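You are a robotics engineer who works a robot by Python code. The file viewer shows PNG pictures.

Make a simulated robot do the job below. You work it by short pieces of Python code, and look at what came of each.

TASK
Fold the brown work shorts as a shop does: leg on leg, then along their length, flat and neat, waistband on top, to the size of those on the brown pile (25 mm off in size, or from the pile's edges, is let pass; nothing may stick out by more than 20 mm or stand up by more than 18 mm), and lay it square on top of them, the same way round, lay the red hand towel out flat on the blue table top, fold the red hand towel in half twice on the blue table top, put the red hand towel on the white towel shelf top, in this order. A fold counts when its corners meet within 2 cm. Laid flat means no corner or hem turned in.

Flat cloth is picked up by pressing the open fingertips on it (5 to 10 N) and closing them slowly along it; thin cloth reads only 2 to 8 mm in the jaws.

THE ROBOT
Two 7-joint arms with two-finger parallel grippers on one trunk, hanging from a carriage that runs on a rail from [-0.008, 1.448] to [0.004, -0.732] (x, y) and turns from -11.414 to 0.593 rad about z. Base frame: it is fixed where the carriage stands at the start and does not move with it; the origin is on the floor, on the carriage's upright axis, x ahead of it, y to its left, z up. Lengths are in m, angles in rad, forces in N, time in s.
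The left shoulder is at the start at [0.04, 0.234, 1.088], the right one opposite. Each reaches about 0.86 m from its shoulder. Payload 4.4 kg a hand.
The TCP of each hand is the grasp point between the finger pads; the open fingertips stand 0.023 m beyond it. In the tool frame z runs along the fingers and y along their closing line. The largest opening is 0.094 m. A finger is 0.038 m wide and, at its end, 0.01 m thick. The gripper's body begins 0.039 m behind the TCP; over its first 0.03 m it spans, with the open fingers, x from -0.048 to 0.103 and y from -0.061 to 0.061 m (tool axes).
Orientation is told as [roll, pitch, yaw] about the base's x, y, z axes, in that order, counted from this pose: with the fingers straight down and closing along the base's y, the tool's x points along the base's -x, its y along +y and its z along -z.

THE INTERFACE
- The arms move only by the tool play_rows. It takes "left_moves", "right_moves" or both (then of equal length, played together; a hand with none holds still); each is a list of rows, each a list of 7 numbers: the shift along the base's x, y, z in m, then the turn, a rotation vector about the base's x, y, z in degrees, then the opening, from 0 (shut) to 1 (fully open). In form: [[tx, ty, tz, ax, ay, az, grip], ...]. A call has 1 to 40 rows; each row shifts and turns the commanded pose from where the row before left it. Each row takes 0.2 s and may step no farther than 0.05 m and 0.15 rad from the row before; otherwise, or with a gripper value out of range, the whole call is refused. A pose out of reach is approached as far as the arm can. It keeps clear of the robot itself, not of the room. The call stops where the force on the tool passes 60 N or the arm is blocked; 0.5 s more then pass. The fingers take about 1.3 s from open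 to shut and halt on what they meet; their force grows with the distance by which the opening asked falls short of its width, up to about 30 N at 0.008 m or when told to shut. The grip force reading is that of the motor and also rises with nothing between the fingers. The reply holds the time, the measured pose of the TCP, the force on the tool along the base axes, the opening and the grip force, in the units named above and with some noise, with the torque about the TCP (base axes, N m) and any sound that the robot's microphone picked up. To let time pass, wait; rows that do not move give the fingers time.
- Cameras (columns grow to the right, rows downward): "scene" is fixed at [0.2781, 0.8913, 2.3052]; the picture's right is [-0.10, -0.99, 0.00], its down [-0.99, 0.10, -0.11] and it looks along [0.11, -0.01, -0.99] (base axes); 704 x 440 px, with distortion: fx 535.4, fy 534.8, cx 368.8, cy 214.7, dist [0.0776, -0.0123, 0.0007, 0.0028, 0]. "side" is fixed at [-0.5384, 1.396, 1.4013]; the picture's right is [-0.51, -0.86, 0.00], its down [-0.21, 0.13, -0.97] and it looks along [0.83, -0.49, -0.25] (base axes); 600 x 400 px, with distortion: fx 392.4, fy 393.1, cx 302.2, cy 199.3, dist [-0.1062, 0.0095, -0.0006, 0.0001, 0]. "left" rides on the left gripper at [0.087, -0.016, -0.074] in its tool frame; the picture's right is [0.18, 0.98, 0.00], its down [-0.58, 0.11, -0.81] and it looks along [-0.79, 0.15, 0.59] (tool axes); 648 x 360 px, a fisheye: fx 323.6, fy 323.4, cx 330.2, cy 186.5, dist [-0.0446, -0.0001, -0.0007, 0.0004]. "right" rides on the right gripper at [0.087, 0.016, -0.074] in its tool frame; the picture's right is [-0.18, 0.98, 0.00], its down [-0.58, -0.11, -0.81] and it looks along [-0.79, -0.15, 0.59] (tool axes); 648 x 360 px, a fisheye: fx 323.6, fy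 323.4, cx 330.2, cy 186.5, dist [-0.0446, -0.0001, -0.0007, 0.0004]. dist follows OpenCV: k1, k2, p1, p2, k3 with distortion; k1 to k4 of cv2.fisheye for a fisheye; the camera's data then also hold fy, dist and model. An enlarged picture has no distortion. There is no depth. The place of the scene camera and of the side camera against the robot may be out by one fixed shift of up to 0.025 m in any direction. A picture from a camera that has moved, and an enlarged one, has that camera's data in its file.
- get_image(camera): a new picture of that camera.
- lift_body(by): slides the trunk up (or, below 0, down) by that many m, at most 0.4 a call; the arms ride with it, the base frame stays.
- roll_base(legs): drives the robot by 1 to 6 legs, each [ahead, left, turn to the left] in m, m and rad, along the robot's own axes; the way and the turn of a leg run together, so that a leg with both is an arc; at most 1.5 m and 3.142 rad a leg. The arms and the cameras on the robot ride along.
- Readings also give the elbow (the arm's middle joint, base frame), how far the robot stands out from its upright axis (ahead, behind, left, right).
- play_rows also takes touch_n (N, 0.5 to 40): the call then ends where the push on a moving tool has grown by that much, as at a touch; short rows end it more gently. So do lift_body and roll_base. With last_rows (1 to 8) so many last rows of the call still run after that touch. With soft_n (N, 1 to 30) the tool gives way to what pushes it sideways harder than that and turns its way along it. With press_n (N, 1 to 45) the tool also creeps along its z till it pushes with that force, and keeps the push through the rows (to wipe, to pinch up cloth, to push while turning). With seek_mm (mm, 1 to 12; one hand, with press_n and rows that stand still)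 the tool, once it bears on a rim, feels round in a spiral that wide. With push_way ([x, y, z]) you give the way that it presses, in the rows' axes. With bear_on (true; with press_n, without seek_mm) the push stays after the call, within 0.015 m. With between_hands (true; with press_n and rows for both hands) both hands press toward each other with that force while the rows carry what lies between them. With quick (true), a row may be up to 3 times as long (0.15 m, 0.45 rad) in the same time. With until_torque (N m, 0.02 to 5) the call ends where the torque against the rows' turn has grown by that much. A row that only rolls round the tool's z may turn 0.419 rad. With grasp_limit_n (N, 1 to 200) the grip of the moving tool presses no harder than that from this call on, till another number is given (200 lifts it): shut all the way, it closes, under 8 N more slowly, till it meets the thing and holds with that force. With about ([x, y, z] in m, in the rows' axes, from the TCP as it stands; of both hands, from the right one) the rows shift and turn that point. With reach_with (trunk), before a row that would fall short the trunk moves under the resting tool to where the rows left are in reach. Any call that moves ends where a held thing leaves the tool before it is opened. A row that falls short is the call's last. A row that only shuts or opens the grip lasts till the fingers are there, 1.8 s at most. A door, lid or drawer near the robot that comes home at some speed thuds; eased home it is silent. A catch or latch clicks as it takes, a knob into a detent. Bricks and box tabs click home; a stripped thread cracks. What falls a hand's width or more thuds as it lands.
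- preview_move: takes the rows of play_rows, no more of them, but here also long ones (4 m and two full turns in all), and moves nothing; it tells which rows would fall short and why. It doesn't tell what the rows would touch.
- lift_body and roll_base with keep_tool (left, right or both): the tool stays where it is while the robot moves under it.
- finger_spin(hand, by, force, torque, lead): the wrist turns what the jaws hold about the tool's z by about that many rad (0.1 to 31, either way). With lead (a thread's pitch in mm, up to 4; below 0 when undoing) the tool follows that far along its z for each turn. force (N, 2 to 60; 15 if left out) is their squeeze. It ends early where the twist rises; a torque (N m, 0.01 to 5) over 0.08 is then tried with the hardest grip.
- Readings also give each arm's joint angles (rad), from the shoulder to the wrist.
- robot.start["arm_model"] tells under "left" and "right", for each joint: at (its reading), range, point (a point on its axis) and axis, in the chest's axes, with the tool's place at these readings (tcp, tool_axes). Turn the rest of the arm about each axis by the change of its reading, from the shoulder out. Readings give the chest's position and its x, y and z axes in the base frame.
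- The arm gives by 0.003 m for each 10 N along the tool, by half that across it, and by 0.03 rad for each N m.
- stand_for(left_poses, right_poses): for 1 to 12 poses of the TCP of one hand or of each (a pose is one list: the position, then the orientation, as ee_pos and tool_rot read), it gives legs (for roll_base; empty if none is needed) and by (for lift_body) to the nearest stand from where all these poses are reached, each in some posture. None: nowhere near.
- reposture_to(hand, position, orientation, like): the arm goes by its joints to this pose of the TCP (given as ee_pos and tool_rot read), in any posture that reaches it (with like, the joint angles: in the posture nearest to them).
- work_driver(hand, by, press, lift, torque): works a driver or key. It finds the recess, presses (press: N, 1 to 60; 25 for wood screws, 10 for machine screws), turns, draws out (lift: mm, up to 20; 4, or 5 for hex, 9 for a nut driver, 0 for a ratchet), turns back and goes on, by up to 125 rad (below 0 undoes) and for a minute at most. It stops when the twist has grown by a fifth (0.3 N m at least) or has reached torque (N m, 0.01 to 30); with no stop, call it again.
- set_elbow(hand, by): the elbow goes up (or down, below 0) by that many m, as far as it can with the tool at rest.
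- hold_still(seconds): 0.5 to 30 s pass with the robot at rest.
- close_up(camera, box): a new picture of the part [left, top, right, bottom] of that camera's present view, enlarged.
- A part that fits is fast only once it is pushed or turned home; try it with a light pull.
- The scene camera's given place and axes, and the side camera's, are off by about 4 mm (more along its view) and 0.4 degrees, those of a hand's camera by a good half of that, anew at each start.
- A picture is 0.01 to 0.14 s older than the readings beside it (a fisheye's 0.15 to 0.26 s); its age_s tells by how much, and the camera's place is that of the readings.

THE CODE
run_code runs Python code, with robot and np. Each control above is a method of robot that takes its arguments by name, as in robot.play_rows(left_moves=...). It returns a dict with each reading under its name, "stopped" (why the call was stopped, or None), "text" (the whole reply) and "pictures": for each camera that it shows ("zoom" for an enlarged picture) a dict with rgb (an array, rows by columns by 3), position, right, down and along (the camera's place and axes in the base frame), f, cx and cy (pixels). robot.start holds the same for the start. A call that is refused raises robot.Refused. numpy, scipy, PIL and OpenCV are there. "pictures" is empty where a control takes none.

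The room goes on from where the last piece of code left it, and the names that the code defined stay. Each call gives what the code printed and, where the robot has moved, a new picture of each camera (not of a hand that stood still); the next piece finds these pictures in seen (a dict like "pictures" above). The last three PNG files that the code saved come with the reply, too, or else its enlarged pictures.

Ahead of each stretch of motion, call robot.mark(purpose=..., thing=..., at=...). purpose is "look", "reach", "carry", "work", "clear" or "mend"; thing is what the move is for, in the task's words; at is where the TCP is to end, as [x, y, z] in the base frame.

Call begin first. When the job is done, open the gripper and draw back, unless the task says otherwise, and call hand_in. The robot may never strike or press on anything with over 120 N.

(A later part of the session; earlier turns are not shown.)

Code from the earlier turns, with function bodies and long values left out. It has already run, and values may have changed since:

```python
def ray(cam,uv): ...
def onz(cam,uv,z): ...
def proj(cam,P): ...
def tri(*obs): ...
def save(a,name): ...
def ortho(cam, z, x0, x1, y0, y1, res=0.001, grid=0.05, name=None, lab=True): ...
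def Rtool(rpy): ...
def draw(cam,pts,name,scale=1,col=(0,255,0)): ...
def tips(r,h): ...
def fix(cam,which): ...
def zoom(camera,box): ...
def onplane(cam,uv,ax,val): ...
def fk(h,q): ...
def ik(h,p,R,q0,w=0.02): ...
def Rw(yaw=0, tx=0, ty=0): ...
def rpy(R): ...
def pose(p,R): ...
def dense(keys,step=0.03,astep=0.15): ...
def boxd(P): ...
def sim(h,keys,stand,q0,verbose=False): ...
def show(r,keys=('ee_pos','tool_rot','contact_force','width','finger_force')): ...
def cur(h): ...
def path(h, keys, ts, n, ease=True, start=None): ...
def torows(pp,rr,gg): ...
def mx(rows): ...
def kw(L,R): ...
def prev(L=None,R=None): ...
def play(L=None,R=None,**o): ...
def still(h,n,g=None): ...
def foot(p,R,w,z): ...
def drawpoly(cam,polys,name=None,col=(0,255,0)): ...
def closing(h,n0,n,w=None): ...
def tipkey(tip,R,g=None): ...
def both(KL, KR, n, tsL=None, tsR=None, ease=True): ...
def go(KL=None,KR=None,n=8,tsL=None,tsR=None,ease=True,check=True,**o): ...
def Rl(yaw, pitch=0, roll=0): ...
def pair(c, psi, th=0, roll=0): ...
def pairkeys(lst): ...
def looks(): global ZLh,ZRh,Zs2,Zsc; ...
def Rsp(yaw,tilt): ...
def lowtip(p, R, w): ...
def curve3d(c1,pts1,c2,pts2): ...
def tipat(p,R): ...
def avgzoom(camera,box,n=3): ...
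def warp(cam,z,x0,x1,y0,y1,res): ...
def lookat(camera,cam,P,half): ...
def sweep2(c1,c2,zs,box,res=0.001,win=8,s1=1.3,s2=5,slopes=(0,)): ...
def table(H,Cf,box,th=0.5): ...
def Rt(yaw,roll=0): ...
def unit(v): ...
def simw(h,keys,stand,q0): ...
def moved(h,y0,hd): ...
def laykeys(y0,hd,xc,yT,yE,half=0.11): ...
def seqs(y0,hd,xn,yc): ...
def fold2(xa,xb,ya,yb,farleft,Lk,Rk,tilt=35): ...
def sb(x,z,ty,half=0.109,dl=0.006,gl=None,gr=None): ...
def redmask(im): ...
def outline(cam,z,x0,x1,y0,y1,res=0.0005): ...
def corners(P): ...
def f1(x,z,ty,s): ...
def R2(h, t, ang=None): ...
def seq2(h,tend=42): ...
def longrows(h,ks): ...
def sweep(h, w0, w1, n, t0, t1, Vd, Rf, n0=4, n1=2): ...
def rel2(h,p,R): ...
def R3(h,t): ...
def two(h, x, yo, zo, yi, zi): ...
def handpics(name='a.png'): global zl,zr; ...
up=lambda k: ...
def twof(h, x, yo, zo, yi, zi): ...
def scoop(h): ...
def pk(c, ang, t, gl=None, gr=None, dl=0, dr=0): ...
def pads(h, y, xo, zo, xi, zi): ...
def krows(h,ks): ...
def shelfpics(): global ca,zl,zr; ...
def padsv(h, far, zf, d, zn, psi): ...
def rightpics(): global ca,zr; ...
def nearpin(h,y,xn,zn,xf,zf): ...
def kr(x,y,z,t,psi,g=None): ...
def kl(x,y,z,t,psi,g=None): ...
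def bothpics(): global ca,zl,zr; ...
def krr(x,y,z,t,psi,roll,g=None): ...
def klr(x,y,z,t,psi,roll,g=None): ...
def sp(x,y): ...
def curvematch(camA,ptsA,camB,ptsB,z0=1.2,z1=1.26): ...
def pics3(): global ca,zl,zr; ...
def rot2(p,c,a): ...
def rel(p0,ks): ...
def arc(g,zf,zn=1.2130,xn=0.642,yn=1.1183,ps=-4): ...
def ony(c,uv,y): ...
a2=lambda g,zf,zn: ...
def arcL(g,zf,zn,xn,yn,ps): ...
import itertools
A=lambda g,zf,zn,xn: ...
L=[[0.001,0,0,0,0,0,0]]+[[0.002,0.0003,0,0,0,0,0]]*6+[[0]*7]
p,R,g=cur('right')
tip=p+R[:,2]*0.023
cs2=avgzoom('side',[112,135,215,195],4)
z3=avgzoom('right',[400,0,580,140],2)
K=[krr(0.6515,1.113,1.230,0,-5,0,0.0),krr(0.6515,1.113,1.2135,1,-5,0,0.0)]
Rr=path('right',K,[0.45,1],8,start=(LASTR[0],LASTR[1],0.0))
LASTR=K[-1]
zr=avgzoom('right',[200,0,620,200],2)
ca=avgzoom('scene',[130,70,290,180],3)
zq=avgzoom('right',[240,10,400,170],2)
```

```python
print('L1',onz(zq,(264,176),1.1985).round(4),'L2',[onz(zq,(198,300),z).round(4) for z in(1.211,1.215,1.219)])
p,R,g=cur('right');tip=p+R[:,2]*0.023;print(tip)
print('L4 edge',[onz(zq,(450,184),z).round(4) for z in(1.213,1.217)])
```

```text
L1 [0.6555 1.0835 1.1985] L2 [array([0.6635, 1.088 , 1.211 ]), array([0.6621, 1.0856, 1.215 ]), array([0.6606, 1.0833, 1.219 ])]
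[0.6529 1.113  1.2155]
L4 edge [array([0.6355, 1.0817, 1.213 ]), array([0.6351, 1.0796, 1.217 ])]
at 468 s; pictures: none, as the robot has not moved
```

```python
pL,RL,gL=cur('left')
KL=[(pL+[-0.022,0,0.004],RL,0.0),(pL+[-0.04,0.02,0.045],RL,0.03),klr(0.47,1.27,1.31,8,0,0,0.094)]
L=path('left',KL,[0.22,0.5,1],14)
B=lambda g,zf,zn,xn,yn,ps:arc(g,zf,zn,xn,yn,ps)
x0=0.6515-0.0025;ks=[]
for s in(0,0.1,0.3,0.55,0.8,1.0):
    k=krr(0.6515+0.019*s,1.113+0.002*s,1.2135,1+9*s,-5+5*s,0,0.0);ks.append(k)
xn=0.6705-0.0025
ks+=[B(0.009,1.2160,1.2141,xn,1.115,0),B(0.014,1.2180,1.2145,xn,1.115,0),B(0.021,1.2210,1.215,xn,1.115,0),B(0.029,1.2245,1.2155,xn,1.115,0),B(0.038,1.2275,1.216,xn,1.115,0),B(0.038,1.2275,1.216,xn,1.115,0)]
e=ks[-1];ks+=[(e[0]+[0,0,0.006],e[1],e[2]),(e[0]+[-0.001,0,0.016],e[1],e[2])]
print([(k[0]+k[1]@np.array((-0.02,-0.061,-0.039)))[0].round(4) for k in ks])
robot.mark(purpose='clear',thing='red hand towel',at=[float(x) for x in ks[-1][0]])
Rr=rel(LASTR,ks);print(robot.preview_move(left_moves=L,right_moves=Rr)['text'])
r=play(L,Rr);LASTR=ks[-1]
zr=avgzoom('right',[230,0,410,180],3);save(np.clip(zr['rgb']*1.5,0,255),'b.png');zrA=zr
ca=avgzoom('scene',[130,70,290,180],3);ortho(ca,1.208,0.50,0.74,1.06,1.36,res=0.0004,grid=0.01,name='a.png')
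cs2=avgzoom('side',[112,135,215,195],4);save(np.clip(cs2['rgb']*1.6,0,255),'c.png')
```

```text
[np.float64(0.7129), np.float64(0.7137), np.float64(0.7152), np.float64(0.7169), np.float64(0.7186), np.float64(0.7198), np.float64(0.7189), np.float64(0.7183), np.float64(0.7188), np.float64(0.7205), np.float64(0.7255), np.float64(0.7255), np.float64(0.7255), np.float64(0.7245)]
every row is in reach
t 471.5 stopped None
  left [0.4663, 1.2705, 1.3322] [0.136, 0.0, -1.569] [-2.3, -2.9, 2.0] 0.094 0.0 q [1.286, 0.438, -1.312, 1.936, 1.236, -1.765, -0.155] el [0.373, 1.583, 1.43]
  right [0.6787, 1.1157, 1.2594] [-0.309, -0.003, 1.569] [-0.6, -2.0, -0.1] 0.038 0.2 q [1.637, 0.265, -2.051, 1.162, 1.559, -0.981, -0.609] el [0.402, 0.911, 1.531]
  base [-0.0075, 1.2186, 0.001] chest [-0.0068, 1.2169, 1.521]
   ["left joints allow a turn about the tool's z of: [2.793, -3.142]", "right joints allow a turn about the tool's z of: [3.665, -2.269]"]
at 472 s; pictures: scene, right, left, side, b.png, a.png, c.png
```

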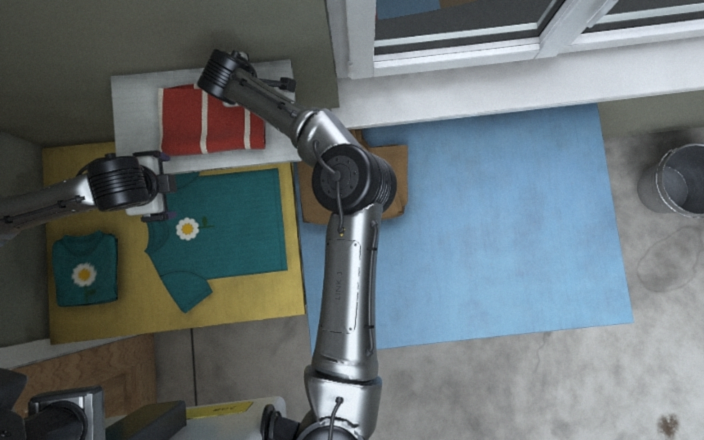

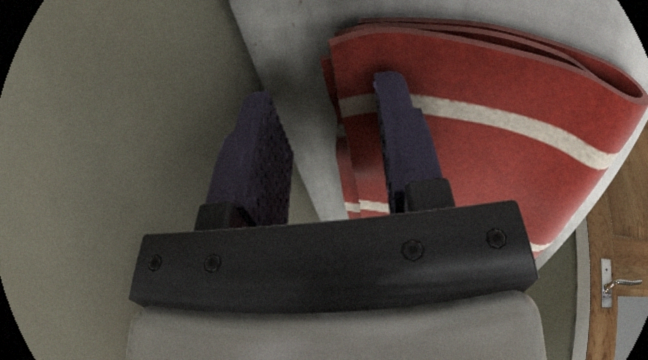

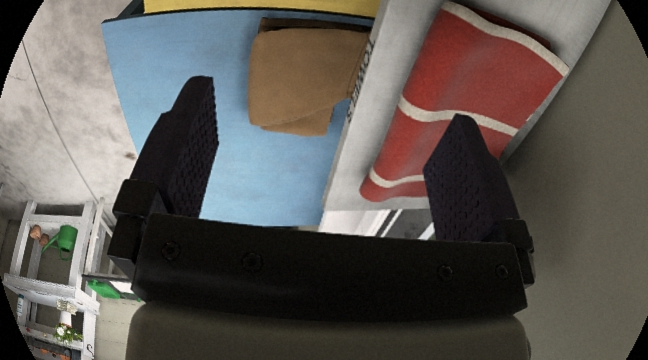

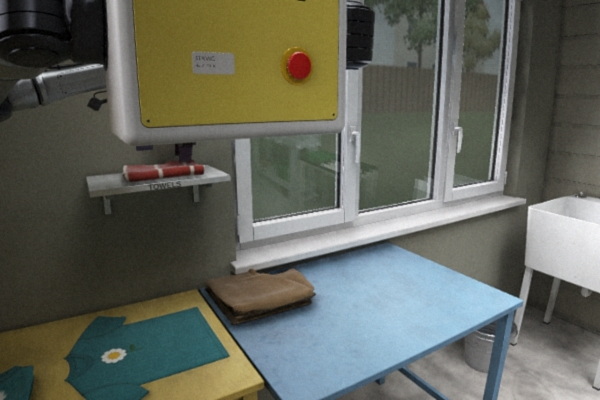

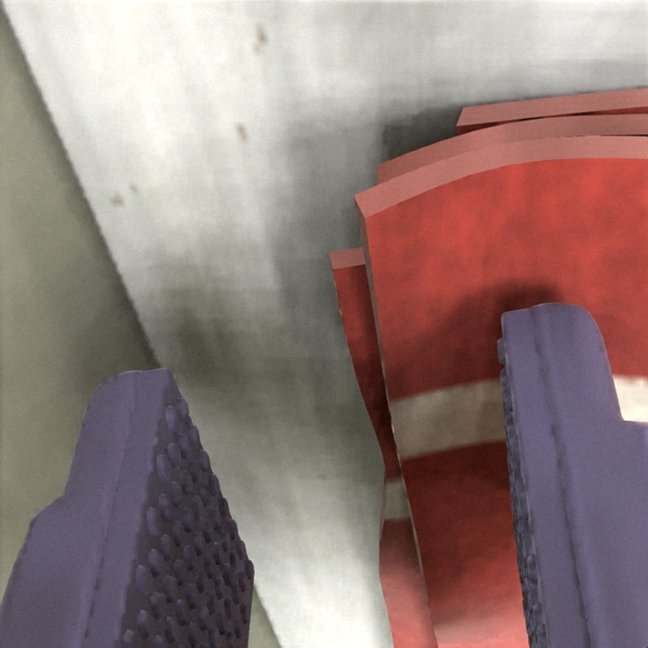

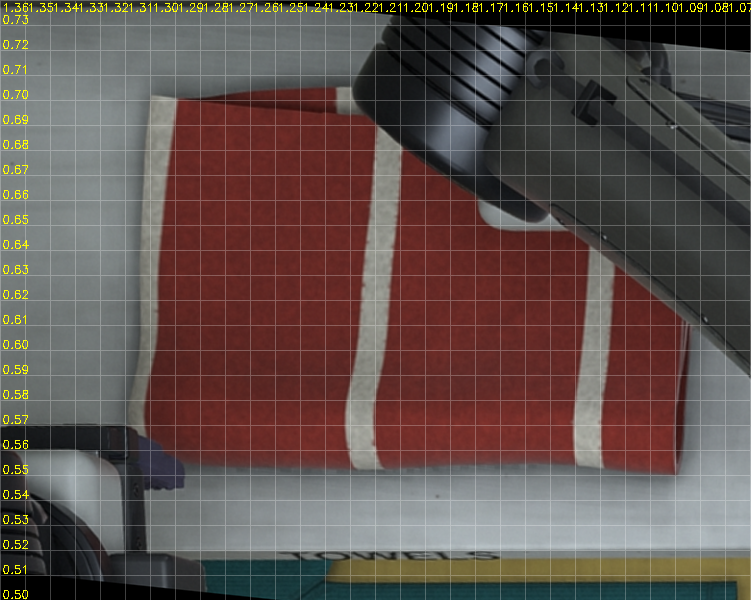

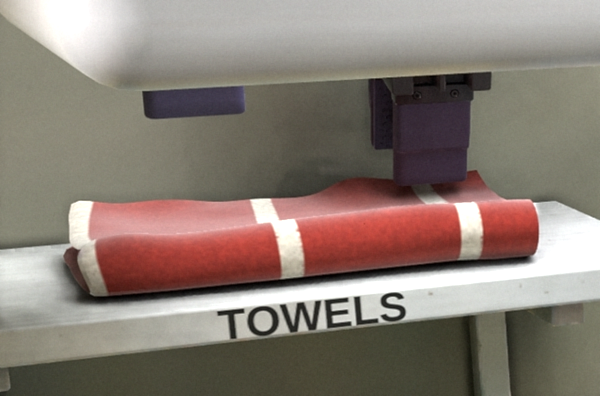

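```python
k=krr(0.635,1.05,1.272,16,-4,0,0.094)
robot.mark(purpose='clear',thing='red hand towel',at=[float(x) for x in k[0]])
pR,RR,gR=cur('right')
r=go(None,[(pR+[-0.006,-0.004,0.022],RR,0.05),k],n=9,tsR=[0.35,1])
ir=robot.get_image(camera='right')['pictures']['right'];uv=proj(ir,(0.69,1.09,1.215))[0];print(uv)
bx=[int(uv[0]-45),max(0,int(uv[1]-45)),int(uv[0]+45),max(0,int(uv[1]-45))+90]
zr=avgzoom('right',bx,3);save(np.clip(zr['rgb']*1.7,0,255),'b.png');zrB=zr
zl=avgzoom('left',[500,10,600,110],3);save(np.clip(zl['rgb']*2.0,0,255),'a.png')
cb=avgzoom('scene',[145,75,205,113],5);save(np.clip(cb['rgb']*1.7,0,255),'c.png')
```

```text
t 473.8 stopped None
  left [0.4664, 1.2706, 1.3322] [0.136, 0.0, -1.569] [-1.5, -2.4, 0.5] 0.094 0.1 q [1.286, 0.438, -1.312, 1.936, 1.237, -1.766, -0.154] el [0.373, 1.583, 1.429]
  right [0.6287, 1.051, 1.2945] [-0.283, -0.002, 1.508] [-0.4, -1.1, 1.2] 0.094 0.0 q [1.763, 0.483, -2.086, 1.485, 1.52, -1.025, -0.469] el [0.375, 0.833, 1.571]
  base [-0.0075, 1.2186, 0.001] chest [-0.0068, 1.217, 1.5202]
   ["right joints allow a turn about the tool's z of: [3.491, -2.443]"]
[290.4308 106.0179]
at 474 s; pictures: scene, right, side, b.png, a.png, c.png
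```

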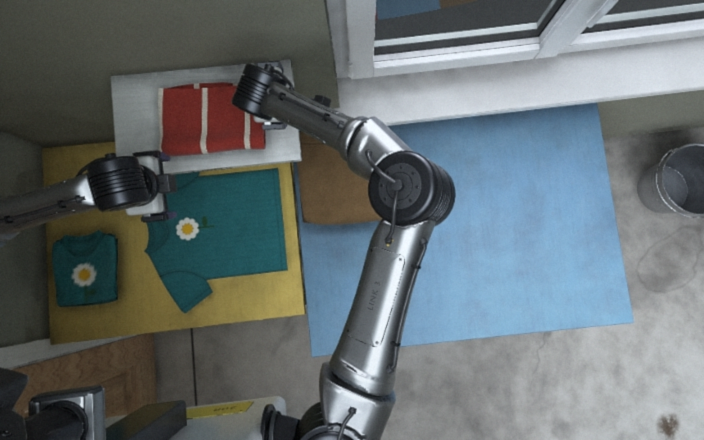

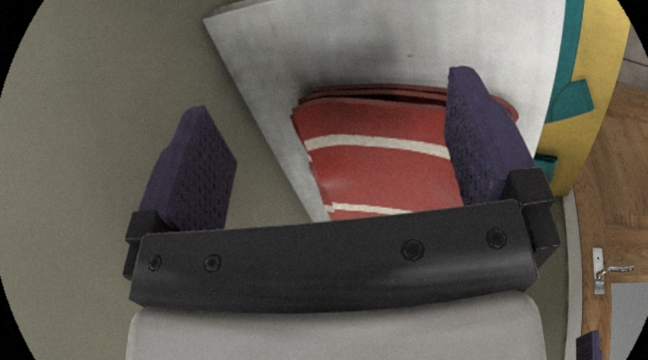

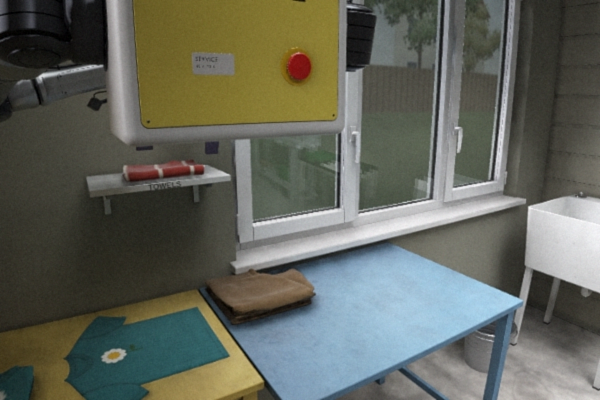

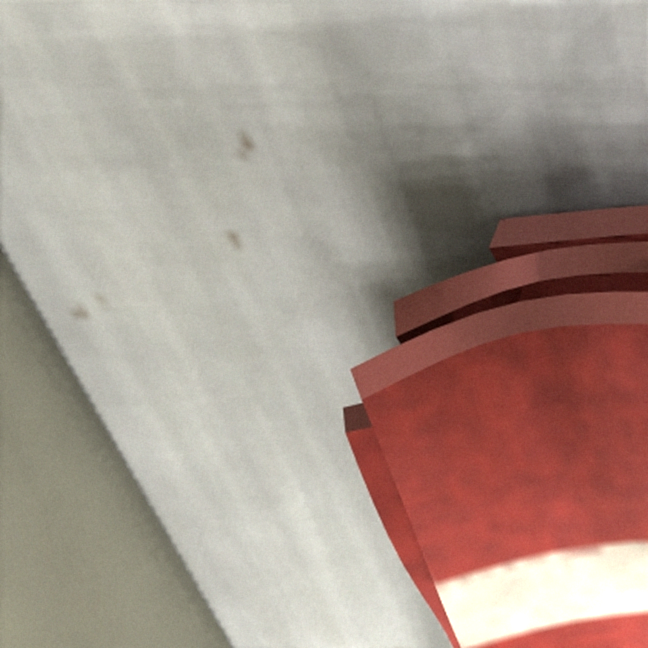

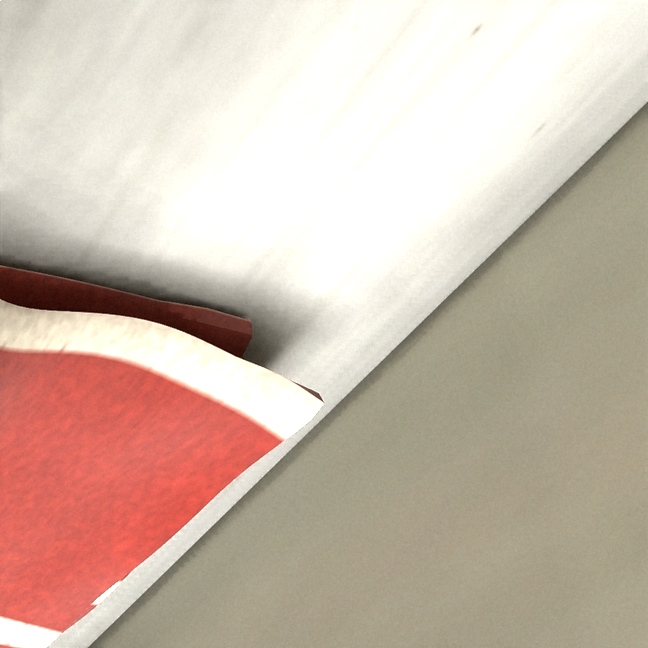

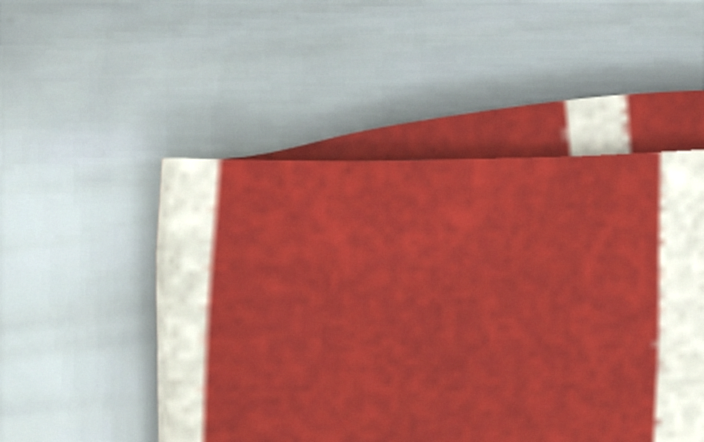

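```python
C={}
for nm,ua,ub in[('speck1',(262,38),(246,143)),('speck2',(242,132),(234,240)),('L1t',(456,126),(489,249)),('L1b',(463,108),(499,219)),('L2b',(377,167),(394,301)),('L3t',(332,270),(345,433)),('L3b',(330,252),(343,408)),('L4t',(364,218),(362,399)),('L4b',(355,196),(350,370))]:
    C[nm],res=tri((zrA,ua),(zrB,ub));print(nm,C[nm],res)
C['L2t']=C['L2b']+[-0.001,0,0.0037]
M={n:(C[n+'t']+C[n+'b'])/2 for n in('L1','L2','L3','L4')}
for a,b in itertools.combinations(M,2):print(a,b,'xy %.1f  3d %.1f'%(1000*np.linalg.norm((M[a]-M[b])[:2]),1000*np.linalg.norm(M[a]-M[b])))
cs=avgzoom('side',[112,152,172,192],4);save(np.clip(cs['rgb']*1.6,0,255),'c.png')
print('upper-left',tri((zl,(323,402)),(cb,(162,158))),[onz(zl,(323,402),z).round(4) for z in(1.22,1.225,1.23)])
print('lower-left',[onz(zl,(252,322),z).round(4) for z in(1.202,1.205,1.208,1.211)])
```

```text
speck1 [0.705  1.0793 1.1956] [0.0002, 0.0002]
speck2 [0.7116 1.0911 1.1959] [0.0002, 0.0002]
L1t [0.678  1.0887 1.2018] [0.0001, 0.0001]
L1b [0.6783 1.0887 1.1971] [0.0, 0.0]
L2b [0.6875 1.0908 1.2071] [0.0001, 0.0001]
L3t [0.6914 1.0979 1.219 ] [0.0001, 0.0001]
L3b [0.6926 1.0972 1.216 ] [0.0001, 0.0001]
L4t [0.682  1.0861 1.227 ] [0.0001, 0.0001]
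L4b [0.6838 1.085  1.2243] [0.0001, 0.0001]
L1 L2 xy 9.1  3d 13.2
L1 L3 xy 16.4  3d 24.4
L1 L4 xy 5.7  3d 26.8
L2 L3 xy 8.4  3d 12.0
L2 L4 xy 6.7  3d 18.0
L3 L4 xy 15.1  3d 17.1
upper-left (array([0.6942, 1.2927, 1.2298]), [0.0013, 0.0013]) [array([0.71  , 1.2899, 1.22  ]), array([0.7027, 1.2917, 1.225 ]), array([0.6954, 1.2935, 1.23  ])]
lower-left [array([0.6859, 1.3004, 1.202 ]), array([0.6823, 1.3013, 1.205 ]), array([0.6787, 1.3021, 1.208 ]), array([0.6751, 1.3029, 1.211 ])]
at 474 s; pictures: c.png
```

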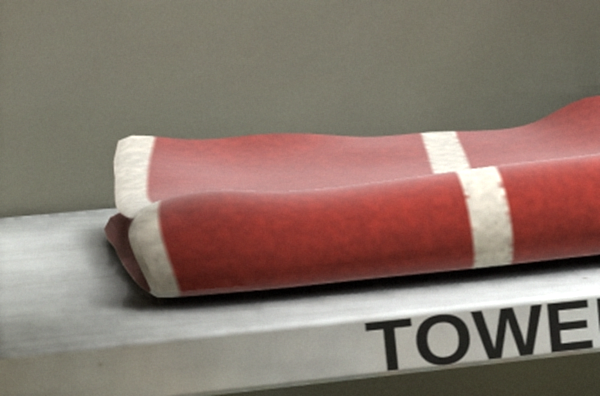

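```python
zl=avgzoom('left',[525,45,565,85],5);save(np.clip(zl['rgb']*2.6,0,255),'a.png')
cs=avgzoom('side',[114,157,144,183],8);save(np.clip(cs['rgb']*2.0,0,255),'c.png')
print(zl['position'],cs['rgb'].shape)
```

```text
[0.4404 1.357  1.405 ] (396, 600, 3)
at 474 s; pictures: a.png, c.png
```

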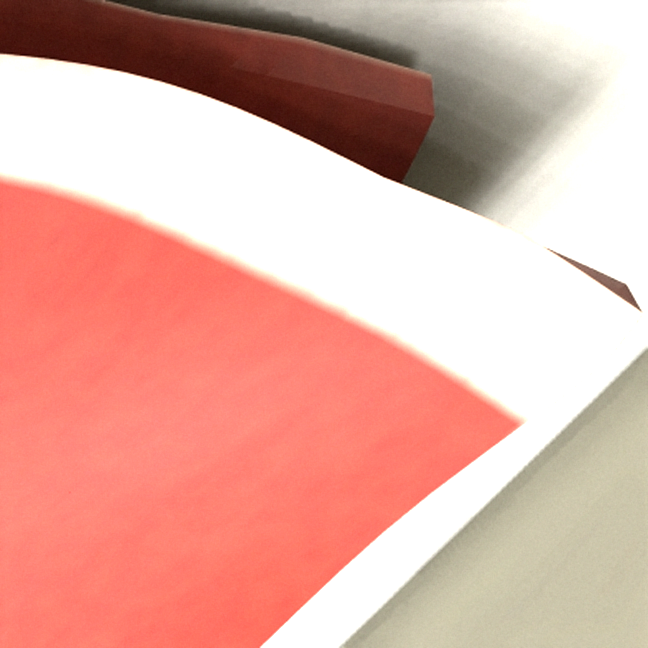

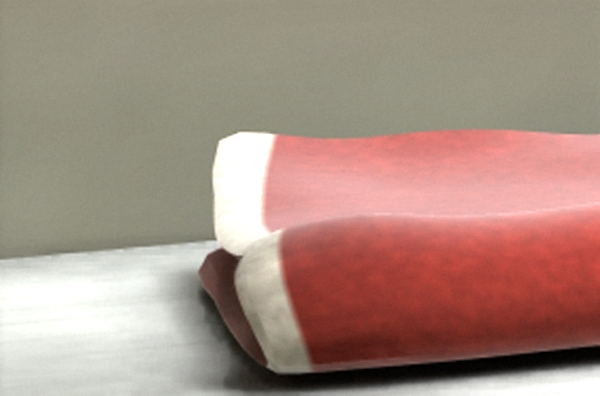

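```python
U1,r1=tri((zl,(641,311)),(cb,(162,158)));U2,r2=tri((zl,(522,425)),(cb,(220,159)));print(U1,r1,U2,r2)
for dz in(-0.003,0,0.003):
    u1=onz(zl,(641,311),U1[2]+dz);u2=onz(zl,(522,425),U2[2]+dz)
    off=(np.array([219,141])-proj(cs,u1)[0]+np.array([275,134])-proj(cs,u2)[0])/2
    a=tri((zl,(432,76)),(cs,tuple(np.array([198,272])-off)));b=tri((zl,(435,114)),(cs,tuple(np.array([208,255])-off)))
    print(dz,off.round(),'upper',u1.round(4),'lower extreme',a,'lower top',b,'d',(u1-a[0]).round(4),round(np.linalg.norm((u1-a[0])[:2]),4))
```

```text
[0.6942 1.2927 1.2299] [0.0013, 0.0013] [0.6925 1.2819 1.231 ] [0.0012, 0.0012]
-0.003 [15. 27.] upper [0.7002 1.2923 1.2269] lower extreme (array([0.6848, 1.3005, 1.2027]), [0.0003, 0.0003]) lower top (array([0.6848, 1.2984, 1.206 ]), [0.0004, 0.0004]) d [ 0.0154 -0.0082  0.0242] 0.0174
0 [20. 38.] upper [0.6958 1.2934 1.2299] lower extreme (array([0.6812, 1.3014, 1.2056]), [0.0001, 0.0001]) lower top (array([0.6811, 1.2993, 1.2089]), [0.0003, 0.0003]) d [ 0.0146 -0.008   0.0243] 0.0166
0.003 [26. 49.] upper [0.6914 1.2945 1.2329] lower extreme (array([0.6775, 1.3024, 1.2086]), [0.0, 0.0]) lower top (array([0.6774, 1.3003, 1.2119]), [0.0002, 0.0002]) d [ 0.0139 -0.0079  0.0243] 0.016
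at 474 s; pictures: none, as the robot has not moved
```

```python
kR=krr(0.42,1.02,1.33,10,0,0,0.094);kL=klr(0.41,1.36,1.33,8,0,0,0.094)
robot.mark(purpose='clear',thing='red hand towel',at=[float(x) for x in kR[0]])
r=go([kL],[krr(0.58,1.04,1.305,14,-3,0,0.094),kR],n=10,tsL=[1],tsR=[0.3,1])
ca=avgzoom('scene',[100,50,420,250],3);save(np.clip(ca['rgb']*1.25,0,255),'a.png')
cs=avgzoom('side',[80,140,340,335],3);save(np.clip(cs['rgb']*1.4,0,255),'b.png')
cs3=avgzoom('side',[195,255,325,335],4);save(np.clip(cs3['rgb']*1.5,0,255),'c.png')
```

```text
t 476.2 stopped None
  left [0.4076, 1.3601, 1.3535] [0.138, 0.0, -1.569] [-1.1, -3.8, 2.0] 0.094 0.2 q [1.326, 0.723, -1.314, 2.239, 1.344, -1.742, -0.108] el [0.327, 1.677, 1.457]
  right [0.4165, 1.0192, 1.3528] [-0.173, 0.002, 1.562] [-0.3, -1.1, 0.3] 0.094 0.1 q [2.021, 0.812, -2.142, 2.264, 1.484, -1.171, -0.147] el [0.29, 0.729, 1.627]
  base [-0.0075, 1.2186, 0.001] chest [-0.0067, 1.2169, 1.5216]
   ["left joints allow a turn about the tool's z of: [2.967, -3.142]", "right joints allow a turn about the tool's z of: [3.142, -2.793]"]
at 476 s; pictures: scene, right, left, side, a.png, b.png, c.png
```

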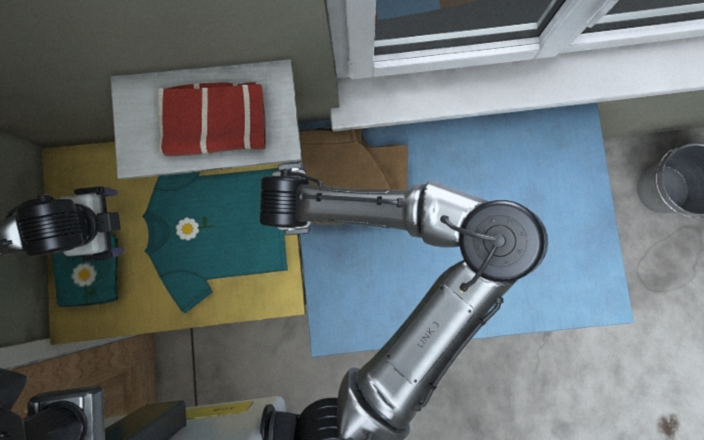

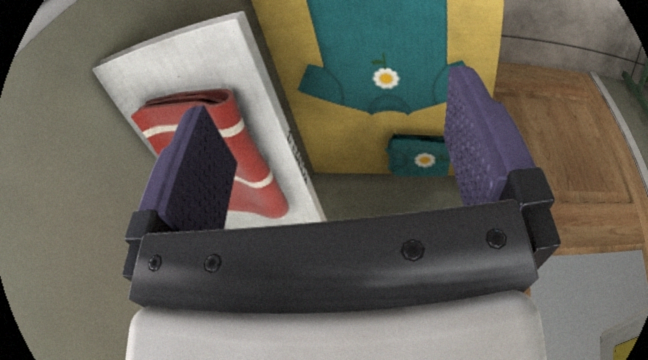

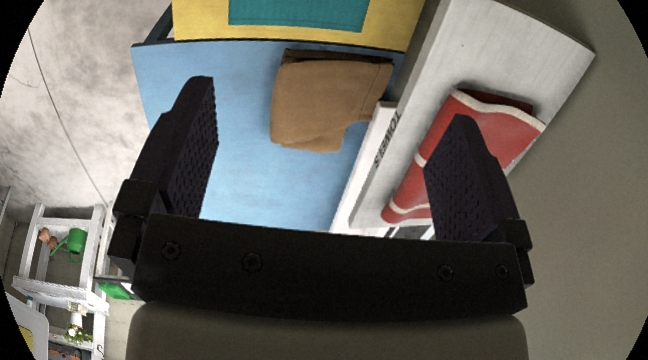

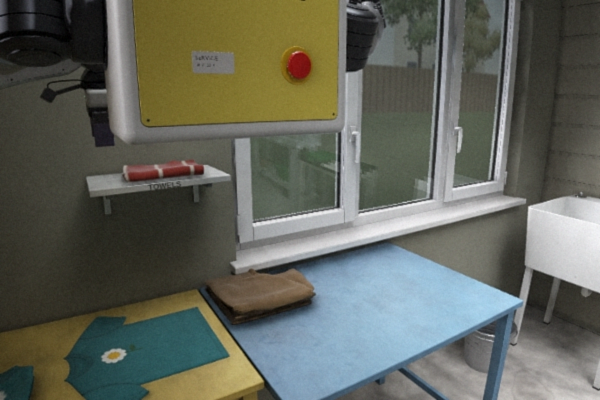

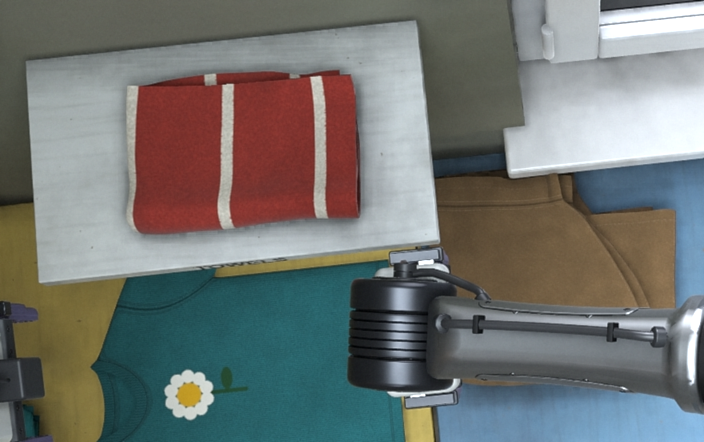

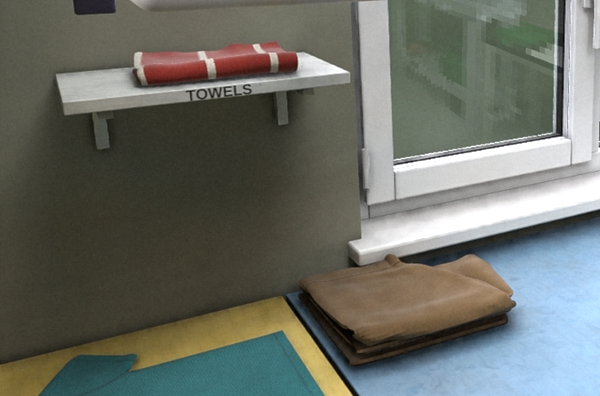

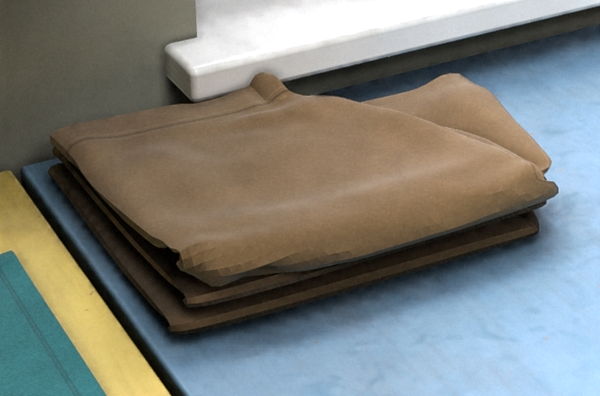

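Request:
hand_in()

```text
Handed in.
```

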